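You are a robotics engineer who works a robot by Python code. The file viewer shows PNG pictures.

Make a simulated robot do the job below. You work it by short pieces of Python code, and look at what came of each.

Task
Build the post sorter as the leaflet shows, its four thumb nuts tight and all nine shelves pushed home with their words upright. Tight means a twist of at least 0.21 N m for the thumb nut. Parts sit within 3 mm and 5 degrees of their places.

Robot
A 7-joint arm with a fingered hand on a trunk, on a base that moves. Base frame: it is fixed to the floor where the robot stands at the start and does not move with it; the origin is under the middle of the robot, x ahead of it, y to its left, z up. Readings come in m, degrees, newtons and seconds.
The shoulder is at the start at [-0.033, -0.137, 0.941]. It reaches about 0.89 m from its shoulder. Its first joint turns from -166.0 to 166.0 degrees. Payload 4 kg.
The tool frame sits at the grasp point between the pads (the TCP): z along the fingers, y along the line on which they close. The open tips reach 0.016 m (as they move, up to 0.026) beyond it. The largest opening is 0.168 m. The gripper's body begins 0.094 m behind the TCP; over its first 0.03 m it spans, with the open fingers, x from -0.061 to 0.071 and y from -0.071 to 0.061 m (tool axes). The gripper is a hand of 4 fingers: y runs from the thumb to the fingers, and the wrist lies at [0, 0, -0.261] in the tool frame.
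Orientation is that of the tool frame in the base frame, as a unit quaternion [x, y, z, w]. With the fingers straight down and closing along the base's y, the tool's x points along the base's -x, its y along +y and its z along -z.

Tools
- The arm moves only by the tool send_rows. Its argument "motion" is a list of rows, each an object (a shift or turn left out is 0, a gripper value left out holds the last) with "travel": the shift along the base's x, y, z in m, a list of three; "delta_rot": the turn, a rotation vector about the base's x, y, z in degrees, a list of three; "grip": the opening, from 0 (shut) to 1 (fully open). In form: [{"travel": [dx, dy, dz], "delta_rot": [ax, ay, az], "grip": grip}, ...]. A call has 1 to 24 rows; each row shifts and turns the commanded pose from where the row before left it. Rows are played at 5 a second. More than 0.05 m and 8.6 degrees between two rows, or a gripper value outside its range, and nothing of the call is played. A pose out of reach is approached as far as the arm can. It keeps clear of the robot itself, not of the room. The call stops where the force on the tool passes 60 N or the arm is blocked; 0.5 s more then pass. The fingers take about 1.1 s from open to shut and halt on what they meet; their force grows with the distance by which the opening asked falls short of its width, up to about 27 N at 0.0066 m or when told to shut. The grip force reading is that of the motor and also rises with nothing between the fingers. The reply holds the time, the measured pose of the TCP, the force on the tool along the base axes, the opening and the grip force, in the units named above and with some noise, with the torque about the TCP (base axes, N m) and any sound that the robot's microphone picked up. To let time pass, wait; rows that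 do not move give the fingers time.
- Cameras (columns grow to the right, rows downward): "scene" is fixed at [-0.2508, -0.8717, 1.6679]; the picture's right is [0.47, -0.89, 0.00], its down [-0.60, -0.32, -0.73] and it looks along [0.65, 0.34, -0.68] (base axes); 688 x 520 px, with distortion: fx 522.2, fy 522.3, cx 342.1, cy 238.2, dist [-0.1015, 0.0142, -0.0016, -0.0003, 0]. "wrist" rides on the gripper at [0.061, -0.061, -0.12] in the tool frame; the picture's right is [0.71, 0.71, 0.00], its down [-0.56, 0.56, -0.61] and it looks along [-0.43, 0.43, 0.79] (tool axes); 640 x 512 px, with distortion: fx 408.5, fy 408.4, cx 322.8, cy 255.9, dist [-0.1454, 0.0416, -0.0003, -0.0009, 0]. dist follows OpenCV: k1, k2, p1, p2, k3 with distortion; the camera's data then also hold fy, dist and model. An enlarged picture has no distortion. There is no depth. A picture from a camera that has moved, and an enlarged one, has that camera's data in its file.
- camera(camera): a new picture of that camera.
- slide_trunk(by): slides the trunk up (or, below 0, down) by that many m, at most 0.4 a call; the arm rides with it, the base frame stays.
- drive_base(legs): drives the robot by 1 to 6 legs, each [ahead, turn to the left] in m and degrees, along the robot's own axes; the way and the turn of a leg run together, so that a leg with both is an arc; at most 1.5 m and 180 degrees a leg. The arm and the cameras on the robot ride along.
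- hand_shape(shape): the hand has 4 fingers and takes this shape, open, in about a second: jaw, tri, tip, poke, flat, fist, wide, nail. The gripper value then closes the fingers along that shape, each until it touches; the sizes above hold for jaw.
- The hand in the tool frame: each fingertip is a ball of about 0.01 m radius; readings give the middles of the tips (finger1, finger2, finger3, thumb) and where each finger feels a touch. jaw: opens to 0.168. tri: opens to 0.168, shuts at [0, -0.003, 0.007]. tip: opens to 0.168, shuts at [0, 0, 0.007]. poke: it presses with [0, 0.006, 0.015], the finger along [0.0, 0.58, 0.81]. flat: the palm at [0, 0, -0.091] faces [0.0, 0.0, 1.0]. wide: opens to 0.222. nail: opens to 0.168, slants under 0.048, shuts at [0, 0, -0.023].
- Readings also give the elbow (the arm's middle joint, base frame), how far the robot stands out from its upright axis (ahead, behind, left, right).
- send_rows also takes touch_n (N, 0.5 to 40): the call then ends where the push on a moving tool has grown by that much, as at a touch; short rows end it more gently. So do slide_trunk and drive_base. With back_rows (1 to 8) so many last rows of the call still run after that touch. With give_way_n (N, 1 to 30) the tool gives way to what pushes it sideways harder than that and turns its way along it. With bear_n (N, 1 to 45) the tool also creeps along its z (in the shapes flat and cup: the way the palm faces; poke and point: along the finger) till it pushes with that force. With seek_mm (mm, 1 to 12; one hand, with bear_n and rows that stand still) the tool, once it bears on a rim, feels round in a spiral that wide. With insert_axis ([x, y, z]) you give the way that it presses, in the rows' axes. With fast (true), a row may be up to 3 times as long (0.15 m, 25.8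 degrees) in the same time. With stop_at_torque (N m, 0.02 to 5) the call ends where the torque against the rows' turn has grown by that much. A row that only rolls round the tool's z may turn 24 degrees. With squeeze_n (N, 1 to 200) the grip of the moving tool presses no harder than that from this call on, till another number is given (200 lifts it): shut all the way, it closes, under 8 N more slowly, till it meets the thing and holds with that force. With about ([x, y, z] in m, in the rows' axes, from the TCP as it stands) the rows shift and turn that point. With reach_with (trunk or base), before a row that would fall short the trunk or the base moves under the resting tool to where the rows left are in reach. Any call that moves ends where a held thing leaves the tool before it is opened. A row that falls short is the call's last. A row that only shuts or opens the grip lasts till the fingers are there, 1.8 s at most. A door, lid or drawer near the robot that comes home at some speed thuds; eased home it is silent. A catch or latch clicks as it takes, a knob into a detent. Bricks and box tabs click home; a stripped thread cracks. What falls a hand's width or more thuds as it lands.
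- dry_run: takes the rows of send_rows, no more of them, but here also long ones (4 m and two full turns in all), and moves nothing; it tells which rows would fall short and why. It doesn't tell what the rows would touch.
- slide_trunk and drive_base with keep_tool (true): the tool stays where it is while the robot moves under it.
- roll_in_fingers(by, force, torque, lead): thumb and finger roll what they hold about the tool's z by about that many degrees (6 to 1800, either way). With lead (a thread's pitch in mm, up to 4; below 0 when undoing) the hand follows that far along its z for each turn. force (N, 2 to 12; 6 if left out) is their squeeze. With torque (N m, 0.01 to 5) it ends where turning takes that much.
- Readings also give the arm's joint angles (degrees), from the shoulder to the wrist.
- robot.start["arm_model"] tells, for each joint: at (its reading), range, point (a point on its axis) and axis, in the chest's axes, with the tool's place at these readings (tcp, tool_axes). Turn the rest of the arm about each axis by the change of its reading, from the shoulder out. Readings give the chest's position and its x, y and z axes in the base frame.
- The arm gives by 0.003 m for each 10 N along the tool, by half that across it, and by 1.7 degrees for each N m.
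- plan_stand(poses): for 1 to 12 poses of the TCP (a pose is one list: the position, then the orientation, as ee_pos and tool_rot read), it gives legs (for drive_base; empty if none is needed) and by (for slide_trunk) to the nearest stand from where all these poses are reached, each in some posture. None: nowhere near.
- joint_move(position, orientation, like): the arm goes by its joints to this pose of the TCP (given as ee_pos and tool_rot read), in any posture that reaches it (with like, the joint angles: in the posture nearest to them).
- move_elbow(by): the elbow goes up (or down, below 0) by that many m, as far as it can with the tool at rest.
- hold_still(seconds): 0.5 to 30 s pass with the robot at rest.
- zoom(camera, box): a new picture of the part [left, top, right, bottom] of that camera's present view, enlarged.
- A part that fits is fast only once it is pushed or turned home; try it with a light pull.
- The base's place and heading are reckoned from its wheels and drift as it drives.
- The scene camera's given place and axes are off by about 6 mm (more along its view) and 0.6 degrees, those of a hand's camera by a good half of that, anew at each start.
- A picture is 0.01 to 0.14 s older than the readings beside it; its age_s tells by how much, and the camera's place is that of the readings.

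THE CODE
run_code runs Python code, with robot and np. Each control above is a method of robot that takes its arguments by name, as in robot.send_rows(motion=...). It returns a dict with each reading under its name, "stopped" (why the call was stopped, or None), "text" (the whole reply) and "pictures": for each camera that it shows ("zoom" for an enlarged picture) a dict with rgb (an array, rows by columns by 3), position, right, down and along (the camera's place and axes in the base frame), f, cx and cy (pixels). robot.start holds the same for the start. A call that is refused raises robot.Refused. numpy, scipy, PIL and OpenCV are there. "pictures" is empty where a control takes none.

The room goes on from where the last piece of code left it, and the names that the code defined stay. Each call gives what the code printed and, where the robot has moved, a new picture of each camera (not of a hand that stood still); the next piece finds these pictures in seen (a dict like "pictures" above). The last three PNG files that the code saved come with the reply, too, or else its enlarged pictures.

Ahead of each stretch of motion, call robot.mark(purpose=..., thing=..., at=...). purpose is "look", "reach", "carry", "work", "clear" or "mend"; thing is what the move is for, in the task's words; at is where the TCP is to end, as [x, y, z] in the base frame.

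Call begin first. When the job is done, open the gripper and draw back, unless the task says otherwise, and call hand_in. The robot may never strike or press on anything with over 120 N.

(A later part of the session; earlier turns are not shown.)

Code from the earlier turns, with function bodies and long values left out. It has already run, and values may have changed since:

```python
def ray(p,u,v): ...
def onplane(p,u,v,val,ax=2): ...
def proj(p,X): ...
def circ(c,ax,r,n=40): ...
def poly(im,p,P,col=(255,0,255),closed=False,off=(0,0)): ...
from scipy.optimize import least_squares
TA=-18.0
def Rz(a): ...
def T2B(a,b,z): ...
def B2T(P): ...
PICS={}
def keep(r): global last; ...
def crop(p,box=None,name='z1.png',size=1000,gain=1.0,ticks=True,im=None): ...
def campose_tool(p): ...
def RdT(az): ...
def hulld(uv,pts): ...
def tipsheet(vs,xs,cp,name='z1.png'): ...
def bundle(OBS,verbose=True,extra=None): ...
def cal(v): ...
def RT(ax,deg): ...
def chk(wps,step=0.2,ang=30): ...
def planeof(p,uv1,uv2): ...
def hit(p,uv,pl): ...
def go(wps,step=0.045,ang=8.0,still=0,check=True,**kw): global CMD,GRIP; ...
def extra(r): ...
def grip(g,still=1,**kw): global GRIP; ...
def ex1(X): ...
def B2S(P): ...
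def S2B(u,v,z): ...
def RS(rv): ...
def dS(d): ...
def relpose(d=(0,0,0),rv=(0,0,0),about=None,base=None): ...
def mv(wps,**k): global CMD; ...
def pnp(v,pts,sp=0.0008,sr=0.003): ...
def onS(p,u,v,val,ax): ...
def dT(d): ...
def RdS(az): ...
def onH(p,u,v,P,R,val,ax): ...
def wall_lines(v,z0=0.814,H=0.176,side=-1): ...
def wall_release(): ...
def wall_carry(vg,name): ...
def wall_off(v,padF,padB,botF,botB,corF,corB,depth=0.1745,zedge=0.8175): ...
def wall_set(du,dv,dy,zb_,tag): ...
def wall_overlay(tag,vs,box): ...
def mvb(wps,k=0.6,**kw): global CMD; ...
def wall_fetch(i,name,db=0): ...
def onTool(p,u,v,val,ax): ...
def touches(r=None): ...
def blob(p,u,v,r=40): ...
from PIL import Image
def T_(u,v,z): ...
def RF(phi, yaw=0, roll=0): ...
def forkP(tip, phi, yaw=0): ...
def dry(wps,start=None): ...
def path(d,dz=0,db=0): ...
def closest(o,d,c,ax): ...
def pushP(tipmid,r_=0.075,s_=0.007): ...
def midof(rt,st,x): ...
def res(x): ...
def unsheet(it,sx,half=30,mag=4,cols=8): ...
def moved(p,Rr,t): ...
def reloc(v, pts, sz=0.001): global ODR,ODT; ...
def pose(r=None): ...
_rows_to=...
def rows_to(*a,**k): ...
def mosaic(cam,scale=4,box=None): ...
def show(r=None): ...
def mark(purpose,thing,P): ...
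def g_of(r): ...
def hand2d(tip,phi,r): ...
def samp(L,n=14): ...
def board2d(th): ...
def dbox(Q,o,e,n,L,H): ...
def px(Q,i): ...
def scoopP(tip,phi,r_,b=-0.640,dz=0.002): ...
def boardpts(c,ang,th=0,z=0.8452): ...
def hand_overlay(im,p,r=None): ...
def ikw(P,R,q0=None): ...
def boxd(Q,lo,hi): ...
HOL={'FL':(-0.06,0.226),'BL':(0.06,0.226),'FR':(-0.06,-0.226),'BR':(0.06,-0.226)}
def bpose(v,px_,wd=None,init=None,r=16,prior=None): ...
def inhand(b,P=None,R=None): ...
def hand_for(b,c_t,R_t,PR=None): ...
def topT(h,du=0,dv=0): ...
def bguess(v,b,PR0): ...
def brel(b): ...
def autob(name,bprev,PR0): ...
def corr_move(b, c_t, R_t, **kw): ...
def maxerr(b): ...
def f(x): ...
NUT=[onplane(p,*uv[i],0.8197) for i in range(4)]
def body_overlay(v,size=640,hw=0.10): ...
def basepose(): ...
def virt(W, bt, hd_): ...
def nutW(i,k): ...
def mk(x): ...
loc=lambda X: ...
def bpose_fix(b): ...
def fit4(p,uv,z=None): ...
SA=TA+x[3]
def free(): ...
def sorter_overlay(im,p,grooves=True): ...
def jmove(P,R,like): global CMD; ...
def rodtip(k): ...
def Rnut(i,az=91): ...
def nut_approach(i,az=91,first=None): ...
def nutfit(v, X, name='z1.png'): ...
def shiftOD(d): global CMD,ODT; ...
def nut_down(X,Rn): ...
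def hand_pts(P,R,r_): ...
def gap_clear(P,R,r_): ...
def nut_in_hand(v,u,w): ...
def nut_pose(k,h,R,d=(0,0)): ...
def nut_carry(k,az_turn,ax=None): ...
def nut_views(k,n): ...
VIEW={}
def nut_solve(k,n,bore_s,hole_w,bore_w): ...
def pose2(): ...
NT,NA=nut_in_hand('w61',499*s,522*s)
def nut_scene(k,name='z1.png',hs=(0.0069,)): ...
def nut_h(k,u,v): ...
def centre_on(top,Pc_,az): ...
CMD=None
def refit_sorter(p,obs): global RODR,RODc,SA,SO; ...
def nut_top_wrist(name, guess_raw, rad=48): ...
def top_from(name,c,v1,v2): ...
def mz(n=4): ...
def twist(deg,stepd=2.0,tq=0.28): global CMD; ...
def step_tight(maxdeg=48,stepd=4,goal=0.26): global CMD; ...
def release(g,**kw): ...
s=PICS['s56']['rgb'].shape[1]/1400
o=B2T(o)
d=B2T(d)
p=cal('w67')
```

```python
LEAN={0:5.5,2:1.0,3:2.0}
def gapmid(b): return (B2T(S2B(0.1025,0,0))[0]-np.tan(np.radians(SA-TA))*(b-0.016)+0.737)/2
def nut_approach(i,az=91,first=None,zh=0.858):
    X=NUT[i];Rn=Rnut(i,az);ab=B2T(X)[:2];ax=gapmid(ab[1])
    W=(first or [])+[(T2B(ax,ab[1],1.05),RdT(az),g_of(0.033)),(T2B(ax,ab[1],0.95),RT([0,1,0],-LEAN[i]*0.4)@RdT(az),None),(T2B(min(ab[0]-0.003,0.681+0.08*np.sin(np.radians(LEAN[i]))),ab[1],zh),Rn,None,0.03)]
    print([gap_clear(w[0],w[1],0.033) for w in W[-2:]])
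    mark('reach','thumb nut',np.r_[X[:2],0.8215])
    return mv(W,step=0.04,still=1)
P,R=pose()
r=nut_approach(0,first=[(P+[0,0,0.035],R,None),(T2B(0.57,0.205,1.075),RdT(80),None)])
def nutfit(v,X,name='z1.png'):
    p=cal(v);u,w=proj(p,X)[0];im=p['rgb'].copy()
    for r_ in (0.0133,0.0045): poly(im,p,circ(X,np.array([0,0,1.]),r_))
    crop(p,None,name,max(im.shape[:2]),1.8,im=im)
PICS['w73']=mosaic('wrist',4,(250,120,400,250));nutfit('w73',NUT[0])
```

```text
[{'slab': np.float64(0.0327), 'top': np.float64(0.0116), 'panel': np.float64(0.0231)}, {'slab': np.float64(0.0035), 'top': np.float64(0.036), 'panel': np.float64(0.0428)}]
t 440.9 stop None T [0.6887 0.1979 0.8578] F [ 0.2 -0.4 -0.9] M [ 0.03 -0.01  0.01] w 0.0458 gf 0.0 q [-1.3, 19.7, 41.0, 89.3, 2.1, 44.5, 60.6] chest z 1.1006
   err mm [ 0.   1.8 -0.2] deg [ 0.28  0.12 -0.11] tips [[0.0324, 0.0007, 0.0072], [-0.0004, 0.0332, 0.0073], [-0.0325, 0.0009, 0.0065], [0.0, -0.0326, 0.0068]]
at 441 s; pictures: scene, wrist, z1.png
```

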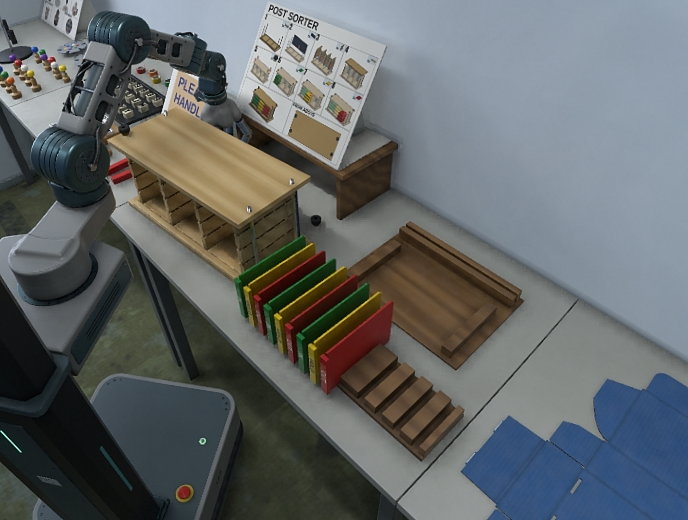

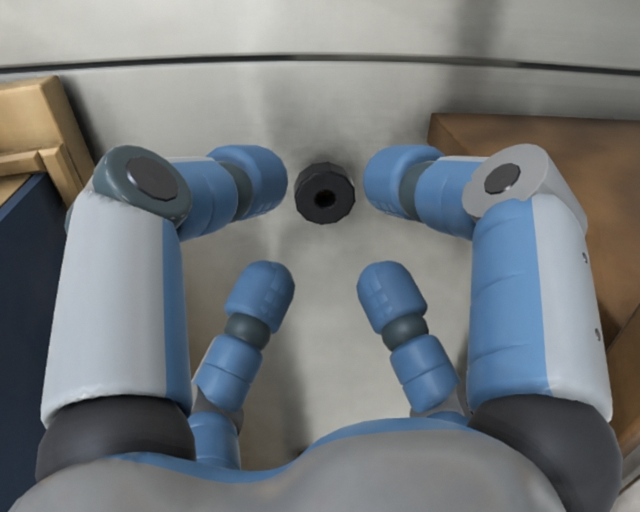

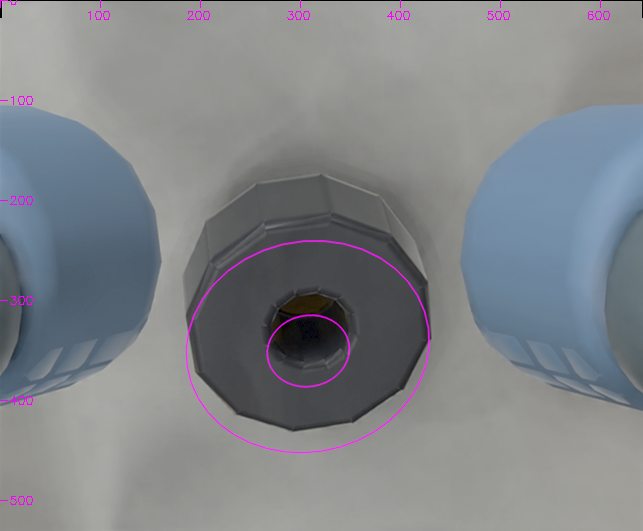

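```python
top,Pc_=top_from('w73',(310,329),(188,316),(431,338));X=onplane(cal('w73'),310,329,0.8197);print(B2T(X).round(4))
def nut_grab(i,X,Pc_,n):
    Rn=Rnut(i);P,R=pose();X=X+(P-Pc_)*0.5
    Pg=np.r_[X[:2],0.8128+0.0233*np.sin(np.radians(LEAN[i]))]-Rn[:,2]*0.007;print(gap_clear(Pg,Rn,0.033))
    r=mvb([(Pg+[0,0,0.024]+dT([-0.0015,0,0]),Rn,None),(Pg,Rn,None)],step=0.008,touch_n=4);touches()
    im=robot.camera(camera='wrist')['pictures']['wrist']['rgb'];dark=im[232:262,308:338].mean();print('centre brightness',dark)
    if dark<80 and not r['stopped']:
        r=grip(0.0,still=2,squeeze_n=10);touches()
    PICS['w%d'%n]=mosaic('wrist',4,(250,190,400,310));crop(PICS['w%d'%n],None,'z1.png',max(PICS['w%d'%n]['rgb'].shape[:2]),1.9)
nut_grab(0,X,Pc_,74)
```

```text
range 0.1811 top [0.6929 0.1973 0.8172] in tool [-0.0007  0.0008  0.0403]
[0.6927 0.1988 0.8197]
{'slab': np.float64(0.0007), 'top': np.float64(0.0406), 'panel': np.float64(0.0461)}
t 442.8 stop None T [0.6909 0.1999 0.821 ] F [ 0.7  0.5 -0.4] M [-0.   -0.03 -0.02] w 0.0458 gf 0.1 q [-1.3, 19.2, 46.4, 87.9, 2.6, 40.4, 60.8] chest z 1.1006
   err mm [-0.9  1.3 -1. ] deg [-0.21 -0.19 -0.02] tips [[0.0324, 0.0007, 0.0072], [-0.0004, 0.0332, 0.0073], [-0.0325, 0.0009, 0.0065], [0.0, -0.0326, 0.0068]]
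  tips T [[0.7145, 0.2227, 0.816], [0.7151, 0.1766, 0.8162], [0.6697, 0.1759, 0.8125], [0.6682, 0.2226, 0.8118]]
centre brightness 21.614444444444445
t 444.4 stop None T [0.691  0.2    0.8211] F [-0.3 -0.3  0.6] M [ 0.01 -0.01 -0.01] w 0.023 gf 9.7 q [-1.3, 19.2, 46.4, 87.9, 2.6, 40.3, 60.8] chest z 1.1006
   ['mean force: [-0.15, 0.01, -0.02]', 'touch: [[0.0144, -0.001, 0.0069], [0.0003, 0.0153, 0.0064], [-0.0133, 0.0006, 0.0073], [-0.0009, -0.0122, 0.0061]]']
   tips [[0.0209, 0.0003, 0.0054], [0.001, 0.0218, 0.006], [-0.0204, -0.0001, 0.007], [-0.0008, -0.0188, 0.0061]]
  tips T [[0.7062, 0.2148, 0.8171], [0.7079, 0.1856, 0.8168], [0.6776, 0.1854, 0.8128], [0.6776, 0.2125, 0.8136]]
  touch [[0.0144, -0.001, 0.0069], [0.0003, 0.0153, 0.0064], [-0.0133, 0.0006, 0.0073], [-0.0009, -0.0122, 0.0061]]
  touch T [[0.701, 0.211, 0.8151], [0.7028, 0.1896, 0.8159], [0.683, 0.19, 0.813], [0.6823, 0.2078, 0.8141]]
at 444 s; pictures: scene, wrist, z1.png
```

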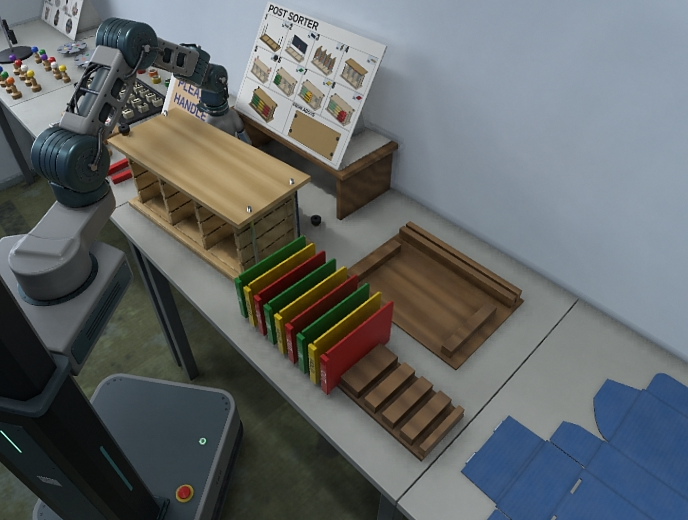

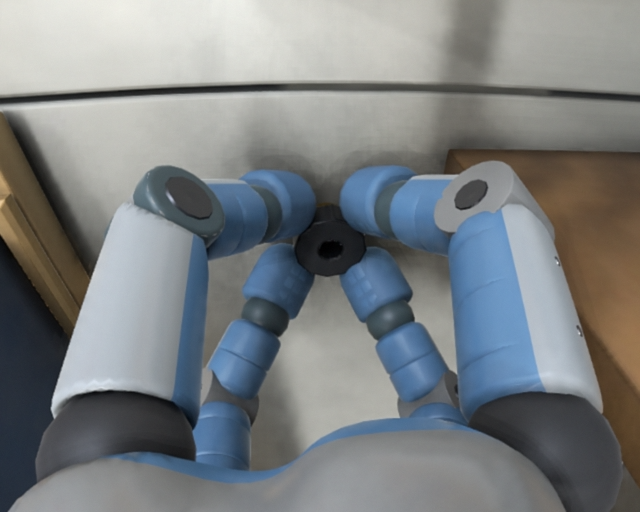

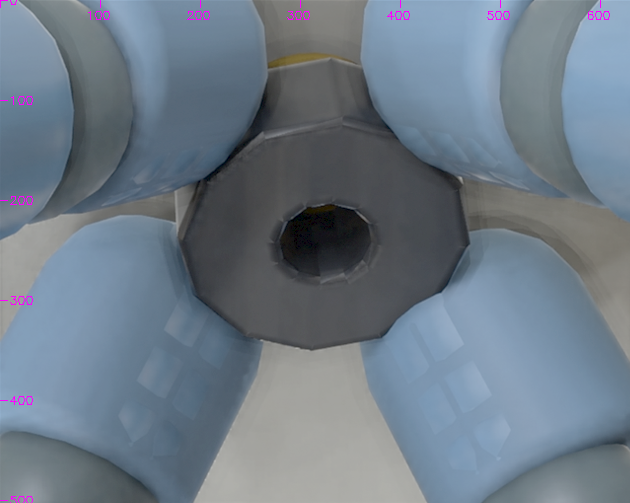

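```python
def nut_in_hand(v,c,v1,v2):
    global NT,NA
    top,Pc_=top_from(v,c,v1,v2);R=campose_tool(PICS[v])[1];top=(top+onplane(cal(v),*c,0.8197))/2
    NT=R.T@(top-[0,0,0.0197]-Pc_);NA=R.T@[0,0,1.];print('foot in tool',NT.round(4),NA.round(3))
nut_in_hand('w74',(326,243),(181,243),(468,243))
BIAS=dT([0.0022,0.002,-0.0035])   # true hand minus reckoned, as found at the first rod
def nut_pose(k,h,R,d=(0,0)): return rodtip(k)+dT([d[0],d[1],h])-R@NT-BIAS
def nut_carry(k,az_turn):
    P,R=pose();T=B2T(P);ax=gapmid(T[1]);R2=Rz(az_turn)@R;R1=Rz(az_turn*0.15)@R
    sl=-(R[:,2]@dT([1,0,0]))*0.08
    W=[(P+dT([-0.005,0,0.012]),R,None,0.007),(T2B(ax+0.003-sl,T[1],0.88),R,None,0.025),(T2B(ax+0.003-sl,T[1],1.03),R,None),(T2B(ax-0.025,T[1],1.072),R1,None),(nut_pose(k,0.022,R2),R2,None),(nut_pose(k,0.006,R2),R2,None,0.009)]
    print([gap_clear(T2B(ax+0.003-sl,T[1],z),R,0.021) for z in (0.88,0.91,0.96)])
    mark('carry','thumb nut',nut_pose(k,-0.005,R2));return mv(W,still=2)
r=nut_carry('BL',90)
nut_views('BL',75)
```

```text
range 0.1527 top [0.6956 0.1989 0.8161] in tool [-0.0004  0.003   0.0052]
foot in tool [-0.0008  0.0006  0.023 ] [ 0.066  0.072 -0.995]
[{'slab': np.float64(0.0155), 'top': np.float64(0.0176), 'panel': np.float64(0.0291)}, {'slab': np.float64(0.0149), 'top': np.float64(0.0194), 'panel': np.float64(0.0328)}, {'slab': np.float64(0.0348), 'top': np.float64(0.0269), 'panel': np.float64(0.0386)}]
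t 449.3 stop None T [0.5432 0.2332 1.049 ] F [-0.5 -0.1 -0.1] M [-0.03  0.01 -0.02] w 0.0227 gf 10.3 q [3.3, 8.3, 2.9, 104.9, -14.6, 69.2, -7.1] chest z 1.1006
   ['mean force: [0.56, 0.08, -0.41]', 'touch: [[0.0139, -0.0017, 0.0065], [0.001, 0.0154, 0.0059], [-0.0129, 0.0011, 0.0065], [-0.0009, -0.0123, 0.0066]]']
   err mm [ 1.1 -0.8  0.8] deg [ 0.07  0.2  -0.04] tips [[0.0209, 0.0003, 0.0054], [0.001, 0.0218, 0.006], [-0.0204, -0.0001, 0.007], [0.0006, -0.0194, 0.0073]]
foot vs rod (T, mm) [-1.2 -2.8 10.3]
at 449 s; pictures: scene, wrist, z1.png
```

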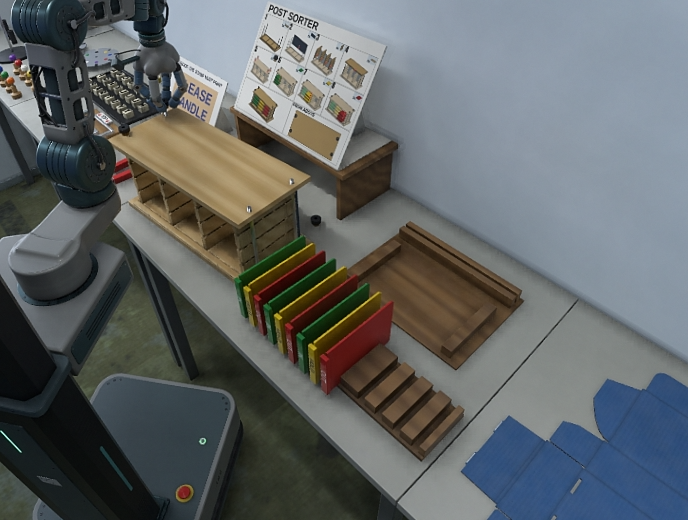

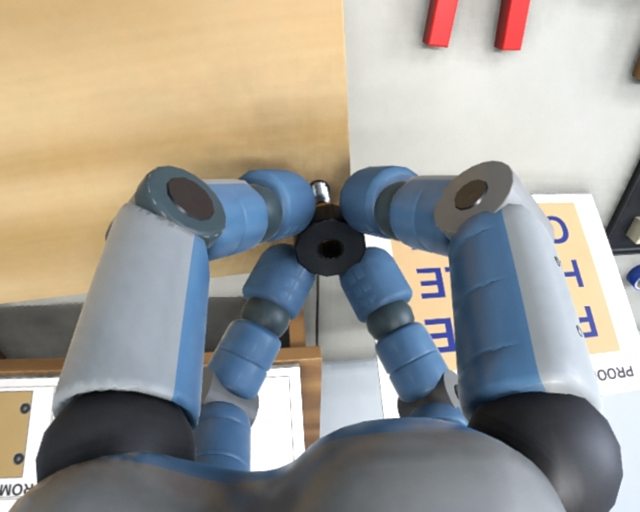

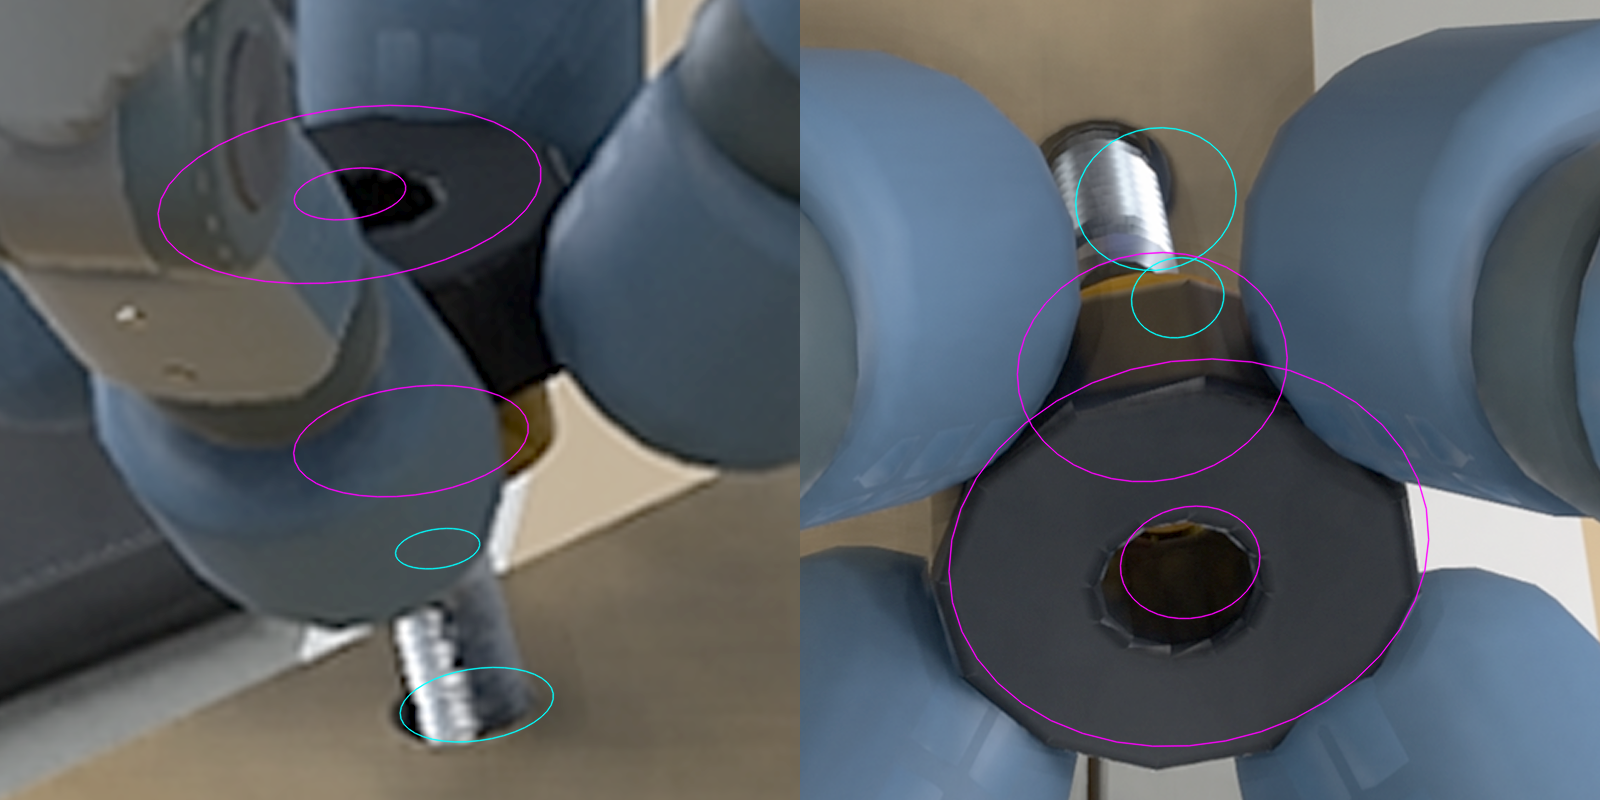

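```python
def nut_solve(k,n,bore_s,hole_s,hole_w,bore_w):
    qs,qw=VIEW['s%d'%n],VIEW['w%d'%n];X=rodtip(k);P,R=campose_tool(PICS['w%d'%n]);top0=P+R@(NT+NA*0.0197)
    if hole_s is not None: X=onplane(qs,*hole_s,1.003)+[0,0,0.0128];print('rod vs model',(B2T(X-rodtip(k))*1000).round(1))
    o,d=ray(qw,bore_w[0]-800,bore_w[1]);top=o+d*np.linalg.norm(top0-o)
    def f(x):
        e=[(proj(moved(qw,np.eye(3),x),X-[0,0,0.0128])[0]-[hole_w[0]-800,hole_w[1]])/15]
        if bore_s is not None: e.append((proj(qs,top+x)[0]-bore_s)/15)
        return np.concatenate(e+[(x-BIAS)/0.004])
    s_=least_squares(f,np.zeros(3),x_scale=0.001);foot=top+s_.x-R@NA*0.0197
    print('hand bias',(B2T(s_.x)*1000).round(1),'res',s_.fun[:-3].round(2),'foot vs rod T mm',(B2T(foot-X)*1000).round(1));return foot-X
e=nut_solve('BL',75,(380,205),(465,709),(1105,188),(1177,588))
def nut_set(e,k,n):
    z0=pose2()[0][2];lat=-np.r_[e[:2],0]*1.2
    r=go([(CMD[0]+lat+[0,0,-e[2]+0.0015],CMD[1],None,0.003),(CMD[0]+lat+[0,0,-e[2]-0.0075],CMD[1],None,0.002)],touch_n=3,check=False)
    print('foot below tip by',(z0-pose2()[0][2]-e[2]).round(4));nut_views(k,n)
if np.linalg.norm(e[:2])<0.0035: nut_set(e,'BL',76)
```

```text
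rod vs model [-1.  -0.1 -0. ]
hand bias [ 3.   3.7 -5.1] res [ 0.2  -0.07 -0.16 -0.06] foot vs rod T mm [2.9 0.  7.2]
t 451.1 stop stopped in row 6: the force on the tool changed by as much as was asked; the commanded pose now lies on the row's line, as far along as the tool got T [0.5414 0.235  1.0425] F [-0.7  0.5  1.7] M [-0.02  0.    0.  ] w 0.0227 gf 10.1 q [2.9, 8.1, 2.6, 106.6, -13.5, 67.7, -7.6] chest z 1.1006
   ['touch: [[0.0161, -0.0009, 0.0057], [0.0021, 0.0153, 0.006], [-0.0131, 0.0007, 0.0076], [-0.0012, -0.0122, 0.0074]]', "stopped in row 6: the force on the tool changed by as much as was asked; the commanded pose now lies on the row's line, as far along as the tool got"]
   err mm [2.8 1.1 9. ] deg [-0.04  0.24 -0.29] tips [[0.0209, 0.0003, 0.0054], [0.001, 0.0218, 0.006], [-0.02, -0.0006, 0.0057], [0.0006, -0.0194, 0.0073]]
foot below tip by 0.001
foot vs rod (T, mm) [-3.  -1.   3.8]
at 451 s; pictures: scene, wrist, z1.png
```

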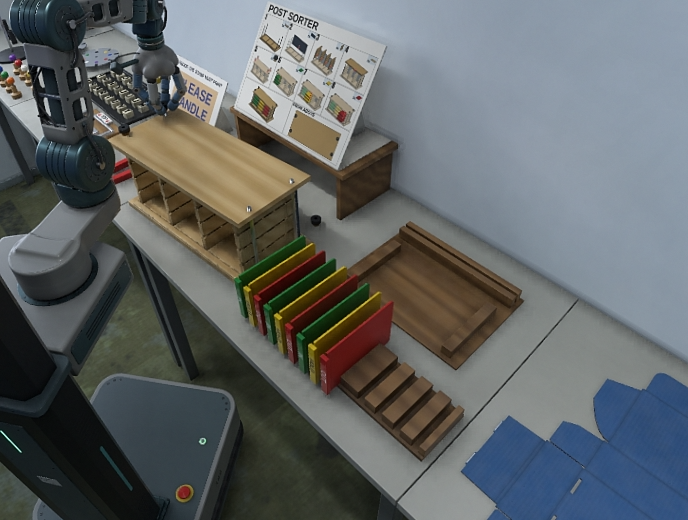

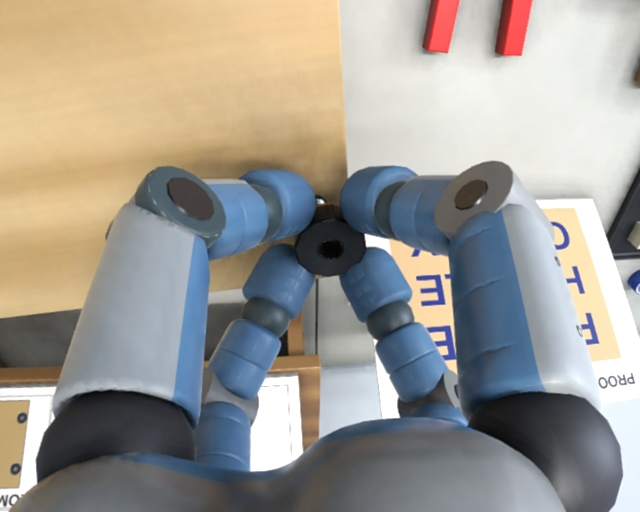

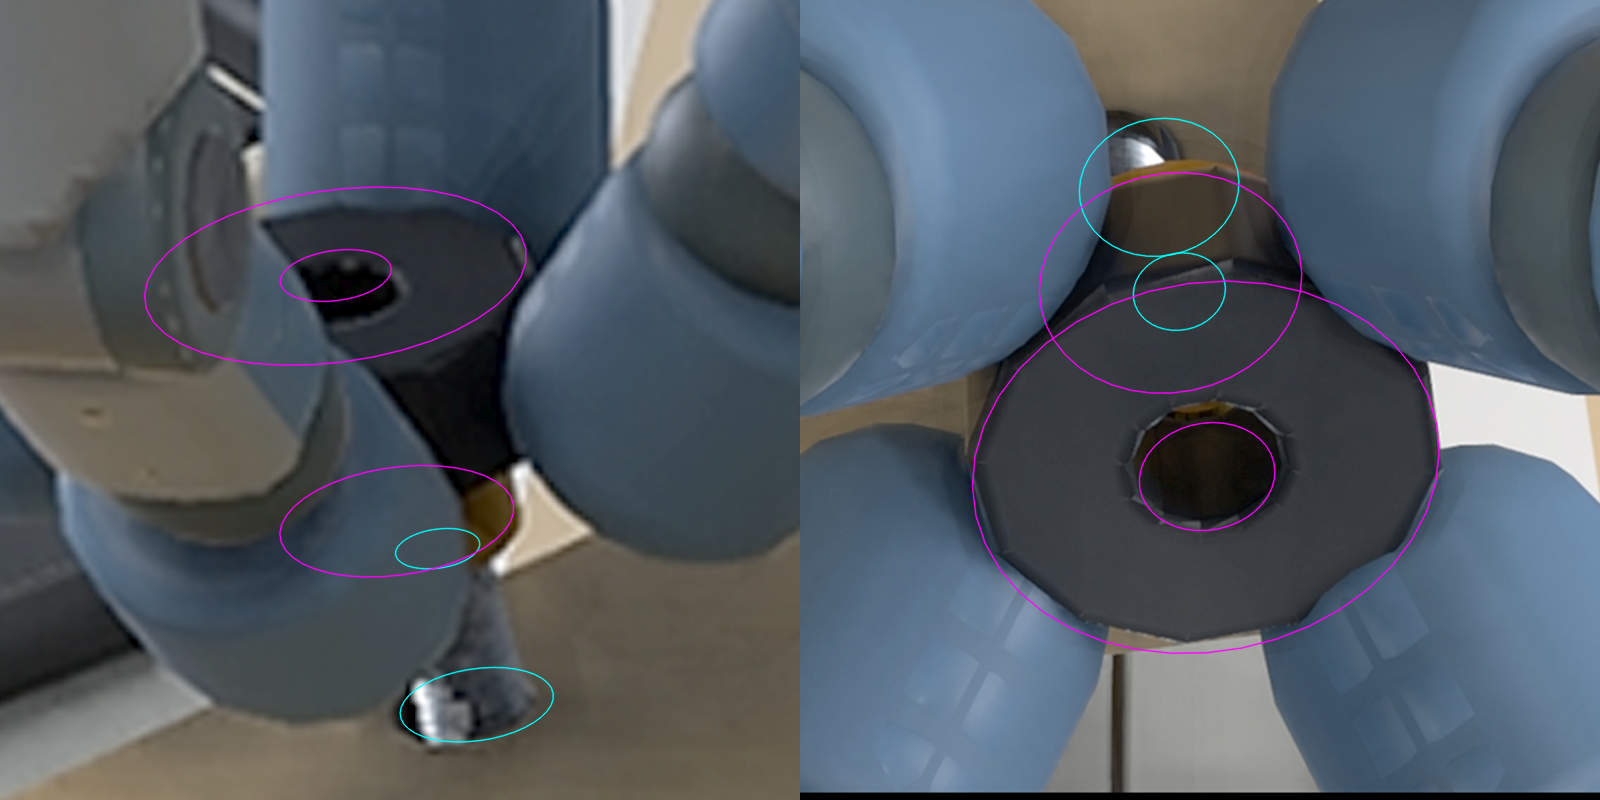

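```python
e=nut_solve('BL',76,(346,291),(465,709),(1110,181),(1208,466))
```

```text
rod vs model [-1.  -0.1 -0. ]
hand bias [ 2.6  3.5 -3.9] res [ 0.15 -0.42 -0.37  0.31] foot vs rod T mm [-0.4  2.6  0.2]
at 451 s; pictures: none, as the robot has not moved
```

```python
P,R=pose();z0=pose2()[0][2]
r=mv([(P+dT([0.0003,-0.0027,0.0003]),R,None)],check=False,still=1)
r=go([(CMD[0]+[0,0,-0.008],R,None)],step=0.002,touch_n=3,check=False)
print('down by',(z0-pose2()[0][2]).round(4));nut_views('BL',77)
```

```text
t 451.9 stop None T [0.5396 0.2301 1.0416] F [ 0.  -0.1 -0.5] M [-0.   -0.05 -0.04] w 0.0227 gf 10.1 q [3.3, 8.2, 2.1, 107.2, -13.6, 67.7, -8.0] chest z 1.1006
   ['touch: [[0.0149, -0.001, 0.0055], [0.0011, 0.0155, 0.006], [-0.0135, 0.0009, 0.0069], [-0.0007, -0.012, 0.0074]]']
   err mm [-2.1 -2.2 -1.2] deg [0. 0. 0.] tips [[0.0209, 0.0003, 0.0054], [0.001, 0.0218, 0.006], [-0.0202, 0.0, 0.0074], [0.0006, -0.0194, 0.0073]]
t 453.0 stop stopped in row 3: the force on the tool changed by as much as was asked; the commanded pose now lies on the row's line, as far along as the tool got T [0.5395 0.2302 1.0413] F [ 0.3 -0.   2.2] M [ 0.01 -0.04 -0.01] w 0.0227 gf 10.0 q [3.3, 8.2, 2.0, 107.3, -13.6, 67.6, -8.1] chest z 1.1006
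   ['touch: [[0.0142, -0.0009, 0.0061], [0.0006, 0.0148, 0.0064], [-0.0126, 0.0012, 0.0072], [-0.0011, -0.0116, 0.0074]]', "stopped in row 3: the force on the tool changed by as much as was asked; the commanded pose now lies on the row's line, as far along as the tool got"]
   err mm [-2.3 -2.2  6.5] deg [0. 0. 0.] tips [[0.0209, 0.0003, 0.0054], [0.001, 0.0218, 0.006], [-0.02, -0.0003, 0.0062], [0.0006, -0.0194, 0.0073]]
down by 0.0007
foot vs rod (T, mm) [-4.9 -5.8  2.6]
at 453 s; pictures: scene, wrist, z1.png
```

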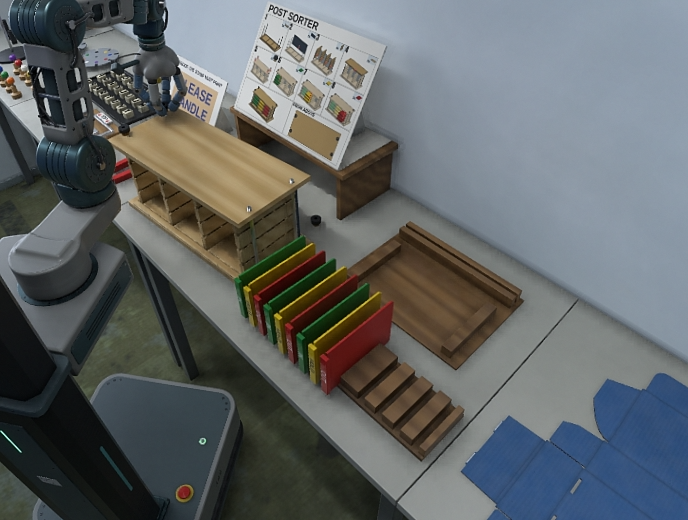

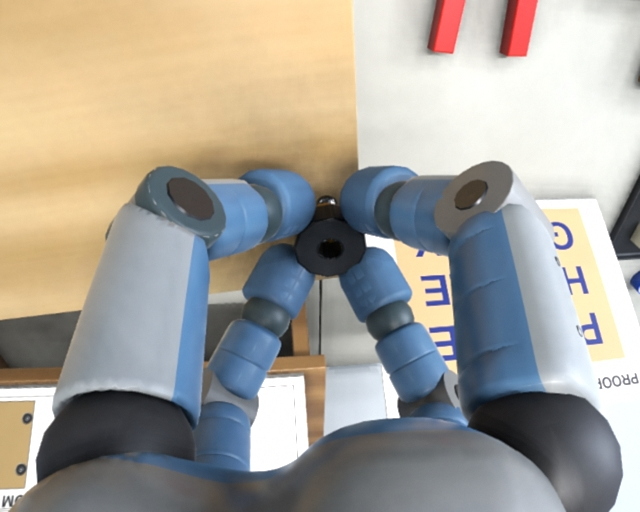

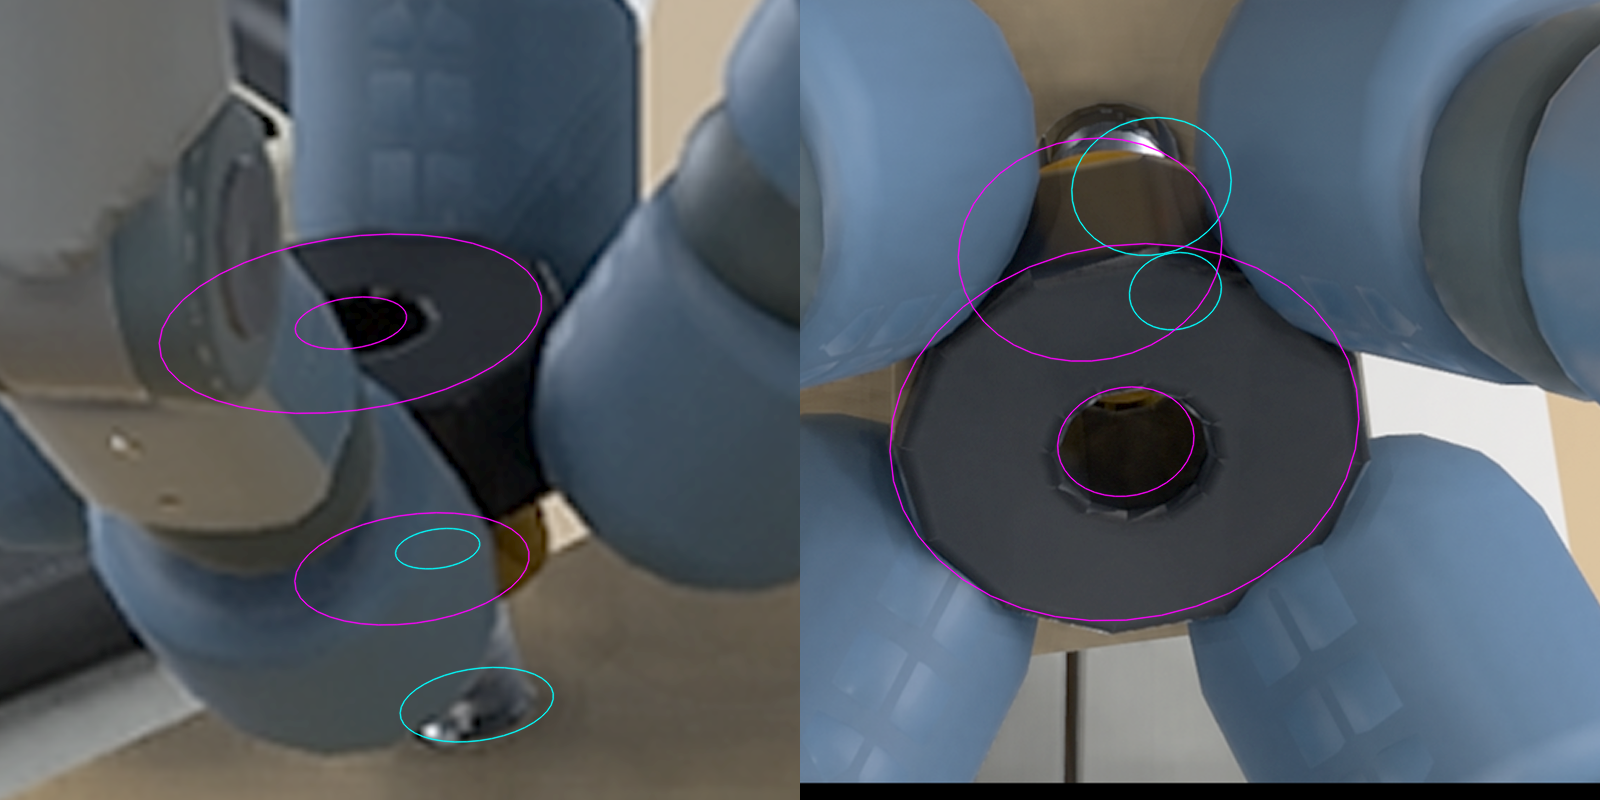

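```python
e=nut_solve('BL',77,(375,322),(465,709),(1112,172),(1133,452))
```

```text
rod vs model [-1.  -0.1 -0. ]
hand bias [ 2.8  3.  -3.4] res [ 0.1  -0.31 -0.27  0.26] foot vs rod T mm [-1.  -2.5 -0.1]
at 453 s; pictures: none, as the robot has not moved
```

```python
P,R=pose();z0=pose2()[0][2]
r=mv([(P+dT([0.0011,0.0028,-0.0008]),R,None)],step=0.001,check=False,still=1)
print('down by',(z0-pose2()[0][2]).round(4))
r=mv([(pose()[0]+[0,0,-0.007],R,None)],step=0.002,touch_n=3,check=False)
print('down by',(z0-pose2()[0][2]).round(4));nut_views('BL',78)
```

```text
t 454.0 stop None T [0.541  0.2333 1.0403] F [-0.5 -1.8  1.8] M [-0.02 -0.03  0.  ] w 0.0227 gf 10.2 q [3.1, 8.1, 2.7, 106.7, -13.4, 67.6, -7.9] chest z 1.1007
   ['touch: [[0.0132, -0.0009, 0.0057], [0.0015, 0.015, 0.0063], [-0.0126, 0.001, 0.0073], [-0.0007, -0.0128, 0.0075]]']
   err mm [ 0.5  0.4 -0.2] deg [-0.02 -0.11 -0.07] tips [[0.0209, 0.0003, 0.0054], [0.001, 0.0218, 0.006], [-0.02, -0.0003, 0.0062], [0.0006, -0.0194, 0.0073]]
down by 0.0017
t 455.5 stop stopped in row 4: the force on the tool changed by as much as was asked; the commanded pose now lies on the row's line, as far along as the tool got T [0.5412 0.231  1.0363] F [ 1.7 -3.  -1.4] M [-0.1  -0.01 -0.02] w 0.0226 gf 10.3 q [3.1, 7.9, 2.9, 107.7, -12.5, 66.6, -9.0] chest z 1.1006
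   ['touch: [[0.0142, -0.0021, 0.0056], [0.0019, 0.0144, 0.006], [-0.0127, 0.0014, 0.0067], [-0.0011, -0.0129, 0.007]]', "stopped in row 4: the force on the tool changed by as much as was asked; the commanded pose now lies on the row's line, as far along as the tool got"]
   err mm [ 0.1 -2.3  3. ] deg [-0.25 -0.08  0.41] tips [[0.0209, 0.0003, 0.0054], [0.001, 0.0218, 0.006], [-0.0199, 0.0003, 0.0078], [0.0006, -0.0194, 0.0073]]
down by 0.0066
foot vs rod (T, mm) [-3.2 -5.1 -2.4]
at 455 s; pictures: scene, wrist, z1.png
```

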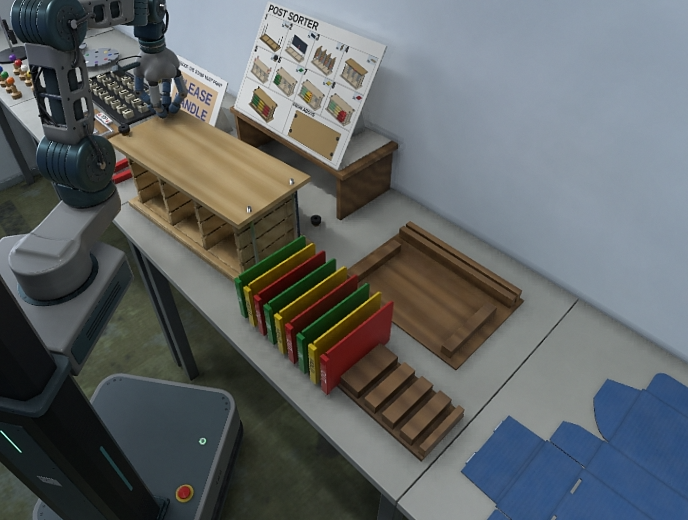

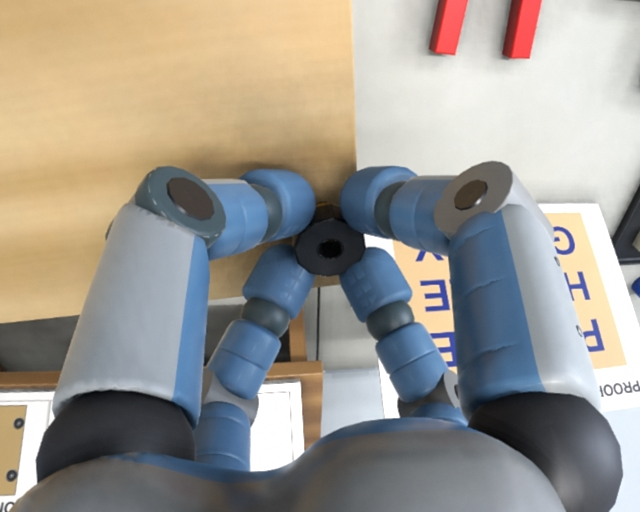

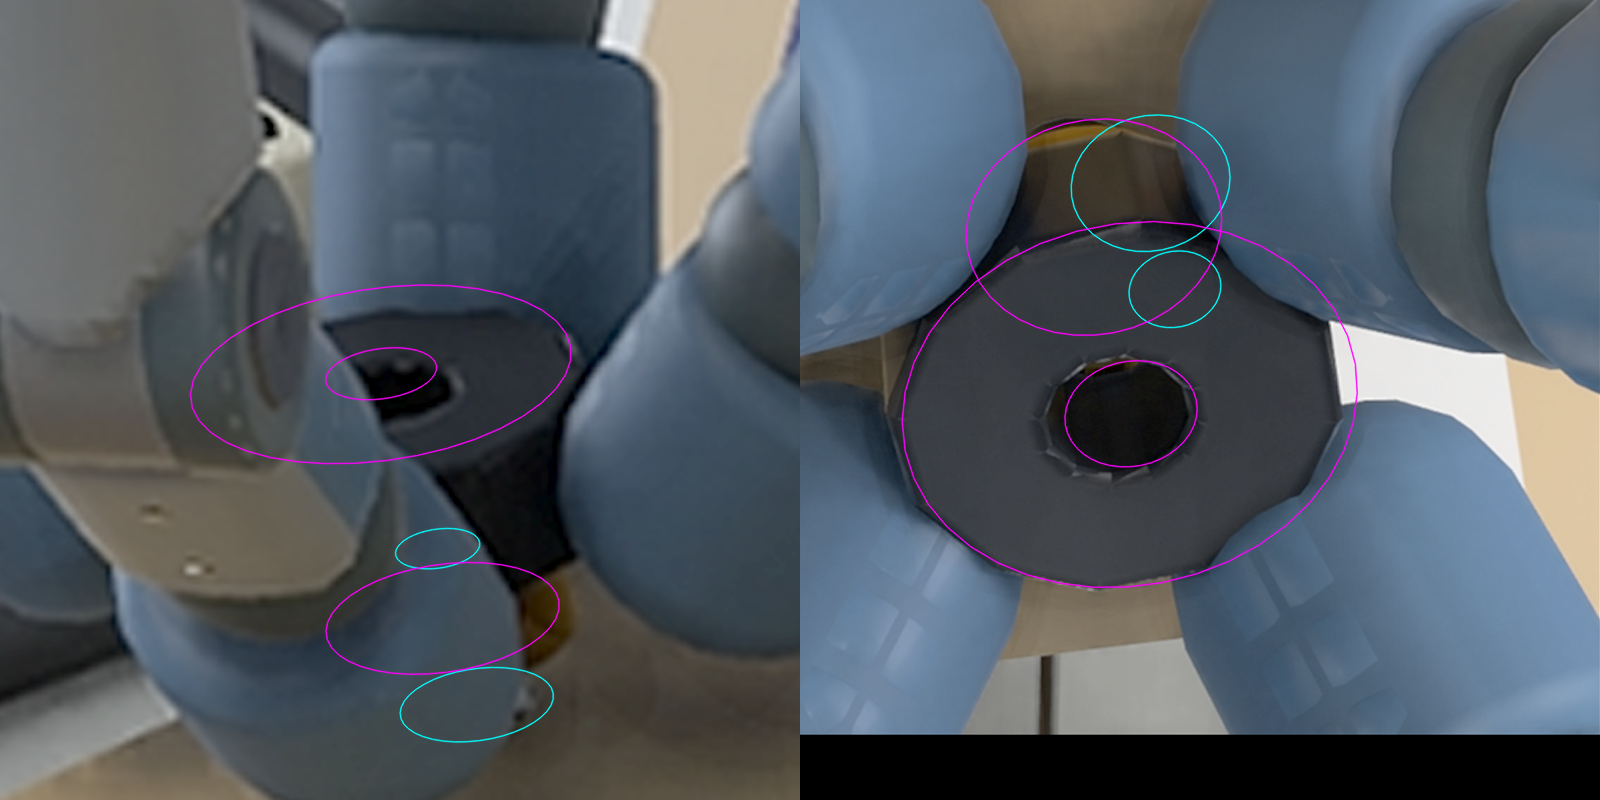

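```python
import inspect
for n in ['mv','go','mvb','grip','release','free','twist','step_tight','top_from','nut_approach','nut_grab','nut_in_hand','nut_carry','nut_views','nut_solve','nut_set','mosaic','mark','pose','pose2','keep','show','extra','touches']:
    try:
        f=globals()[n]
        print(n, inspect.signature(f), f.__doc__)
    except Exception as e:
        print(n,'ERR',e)
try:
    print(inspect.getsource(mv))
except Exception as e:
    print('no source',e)
print(last['text'])
```

```text
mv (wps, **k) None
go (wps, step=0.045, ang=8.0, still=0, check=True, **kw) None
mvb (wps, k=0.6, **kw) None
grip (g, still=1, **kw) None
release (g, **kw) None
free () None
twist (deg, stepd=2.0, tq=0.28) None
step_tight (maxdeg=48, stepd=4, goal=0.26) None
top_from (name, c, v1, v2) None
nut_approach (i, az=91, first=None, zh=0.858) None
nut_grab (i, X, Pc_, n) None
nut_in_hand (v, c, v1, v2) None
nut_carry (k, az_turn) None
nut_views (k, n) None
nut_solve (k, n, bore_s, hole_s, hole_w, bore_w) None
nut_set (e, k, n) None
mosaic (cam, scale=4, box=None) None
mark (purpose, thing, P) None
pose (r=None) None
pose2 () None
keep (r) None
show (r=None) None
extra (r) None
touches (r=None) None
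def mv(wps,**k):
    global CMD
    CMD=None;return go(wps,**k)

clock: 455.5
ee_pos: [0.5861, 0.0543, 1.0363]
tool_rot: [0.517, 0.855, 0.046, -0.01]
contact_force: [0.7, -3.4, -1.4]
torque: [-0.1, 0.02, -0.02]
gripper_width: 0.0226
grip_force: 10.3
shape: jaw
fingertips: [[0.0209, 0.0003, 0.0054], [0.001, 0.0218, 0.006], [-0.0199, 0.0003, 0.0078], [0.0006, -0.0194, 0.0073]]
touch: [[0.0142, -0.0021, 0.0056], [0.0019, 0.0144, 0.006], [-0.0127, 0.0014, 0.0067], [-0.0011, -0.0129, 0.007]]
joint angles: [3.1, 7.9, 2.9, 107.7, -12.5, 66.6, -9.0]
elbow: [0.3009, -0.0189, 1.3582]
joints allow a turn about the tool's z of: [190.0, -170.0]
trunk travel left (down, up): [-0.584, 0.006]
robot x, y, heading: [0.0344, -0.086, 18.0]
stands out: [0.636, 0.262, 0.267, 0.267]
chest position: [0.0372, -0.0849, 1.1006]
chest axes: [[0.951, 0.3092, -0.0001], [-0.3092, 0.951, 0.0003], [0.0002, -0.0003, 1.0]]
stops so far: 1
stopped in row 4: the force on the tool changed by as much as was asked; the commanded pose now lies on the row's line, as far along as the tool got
at 455 s; pictures: none, as the robot has not moved
```

```python
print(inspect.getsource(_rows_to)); print(HOL, LEAN)
mark('work','thumb nut',pose()[0])
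release(0.25)
PICS['w90']=mosaic('wrist',4,(250,190,400,310));a=crop(PICS['w90'],None,'z1.png',max(PICS['w90']['rgb'].shape[:2]),1.9)
im=nut_scene(1,'z2.png')
```

```text
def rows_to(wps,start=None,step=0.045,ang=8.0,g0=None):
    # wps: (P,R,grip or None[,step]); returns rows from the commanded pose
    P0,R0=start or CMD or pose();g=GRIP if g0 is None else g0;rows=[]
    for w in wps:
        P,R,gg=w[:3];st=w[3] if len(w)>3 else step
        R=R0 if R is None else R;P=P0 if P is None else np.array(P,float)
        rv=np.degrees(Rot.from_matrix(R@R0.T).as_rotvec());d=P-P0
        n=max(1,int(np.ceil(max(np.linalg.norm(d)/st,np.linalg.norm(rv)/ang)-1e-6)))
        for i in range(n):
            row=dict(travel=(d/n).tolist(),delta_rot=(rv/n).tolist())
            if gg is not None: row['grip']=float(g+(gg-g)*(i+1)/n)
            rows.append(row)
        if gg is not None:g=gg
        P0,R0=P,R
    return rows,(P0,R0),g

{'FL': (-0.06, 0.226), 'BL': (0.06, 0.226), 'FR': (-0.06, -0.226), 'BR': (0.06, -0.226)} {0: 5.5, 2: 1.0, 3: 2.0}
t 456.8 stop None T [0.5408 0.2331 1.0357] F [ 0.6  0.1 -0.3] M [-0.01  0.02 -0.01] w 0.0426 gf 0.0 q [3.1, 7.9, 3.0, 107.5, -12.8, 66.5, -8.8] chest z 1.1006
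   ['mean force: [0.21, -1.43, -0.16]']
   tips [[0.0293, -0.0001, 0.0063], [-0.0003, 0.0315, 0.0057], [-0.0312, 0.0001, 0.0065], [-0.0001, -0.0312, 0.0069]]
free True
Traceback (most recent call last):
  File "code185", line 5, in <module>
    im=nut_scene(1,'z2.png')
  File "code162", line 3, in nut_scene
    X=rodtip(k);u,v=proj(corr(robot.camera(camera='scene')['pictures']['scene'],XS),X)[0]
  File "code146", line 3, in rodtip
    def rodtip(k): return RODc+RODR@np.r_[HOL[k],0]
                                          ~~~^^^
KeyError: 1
at 457 s; pictures: scene, wrist, z1.png
```

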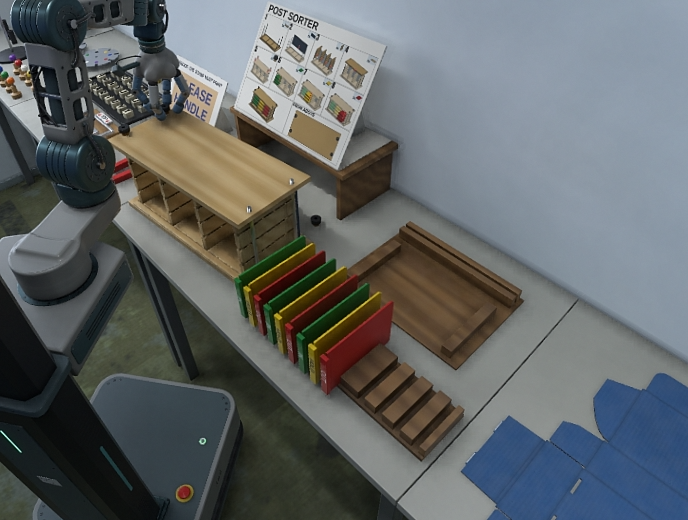

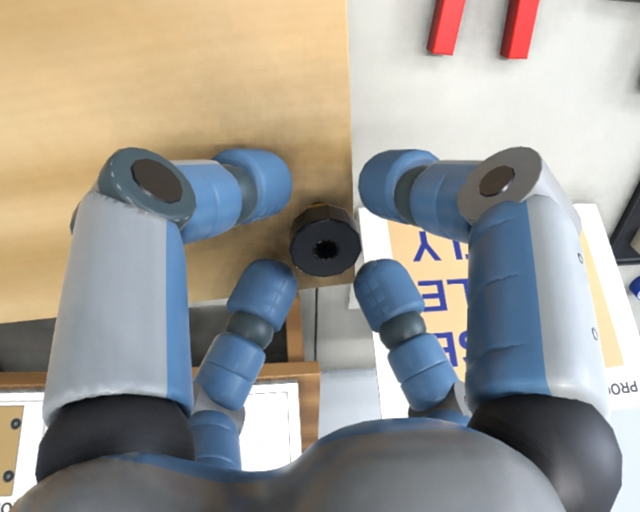

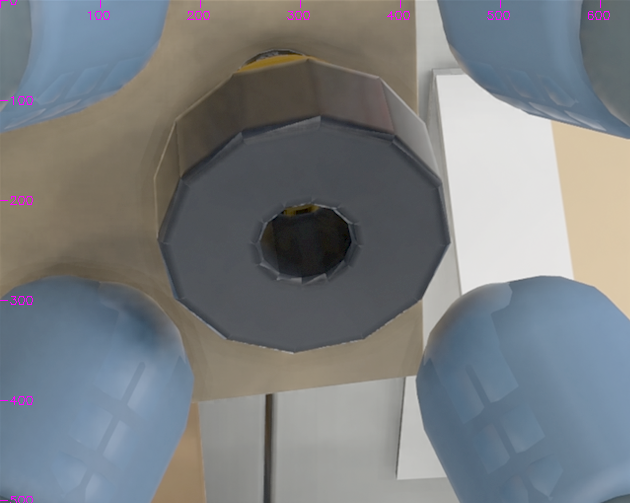

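```python
top,Pc_=top_from('w90',(304,236),(157,236),(451,236))
print('rod tip T',B2T(rodtip('BL')).round(4))
im=nut_scene('BL','z2.png')
P,R=pose2();print(B2T(P),B2T(R[:,2]))
```

```text
range 0.149 top [0.5395 0.234  1.0329] in tool [ 0.     -0.0004  0.0028]
rod tip T [0.5454 0.2381 1.0158]
[0.5398 0.2339 1.0357] [ 0.0003  0.0981 -0.9952]
at 457 s; pictures: z2.png
```

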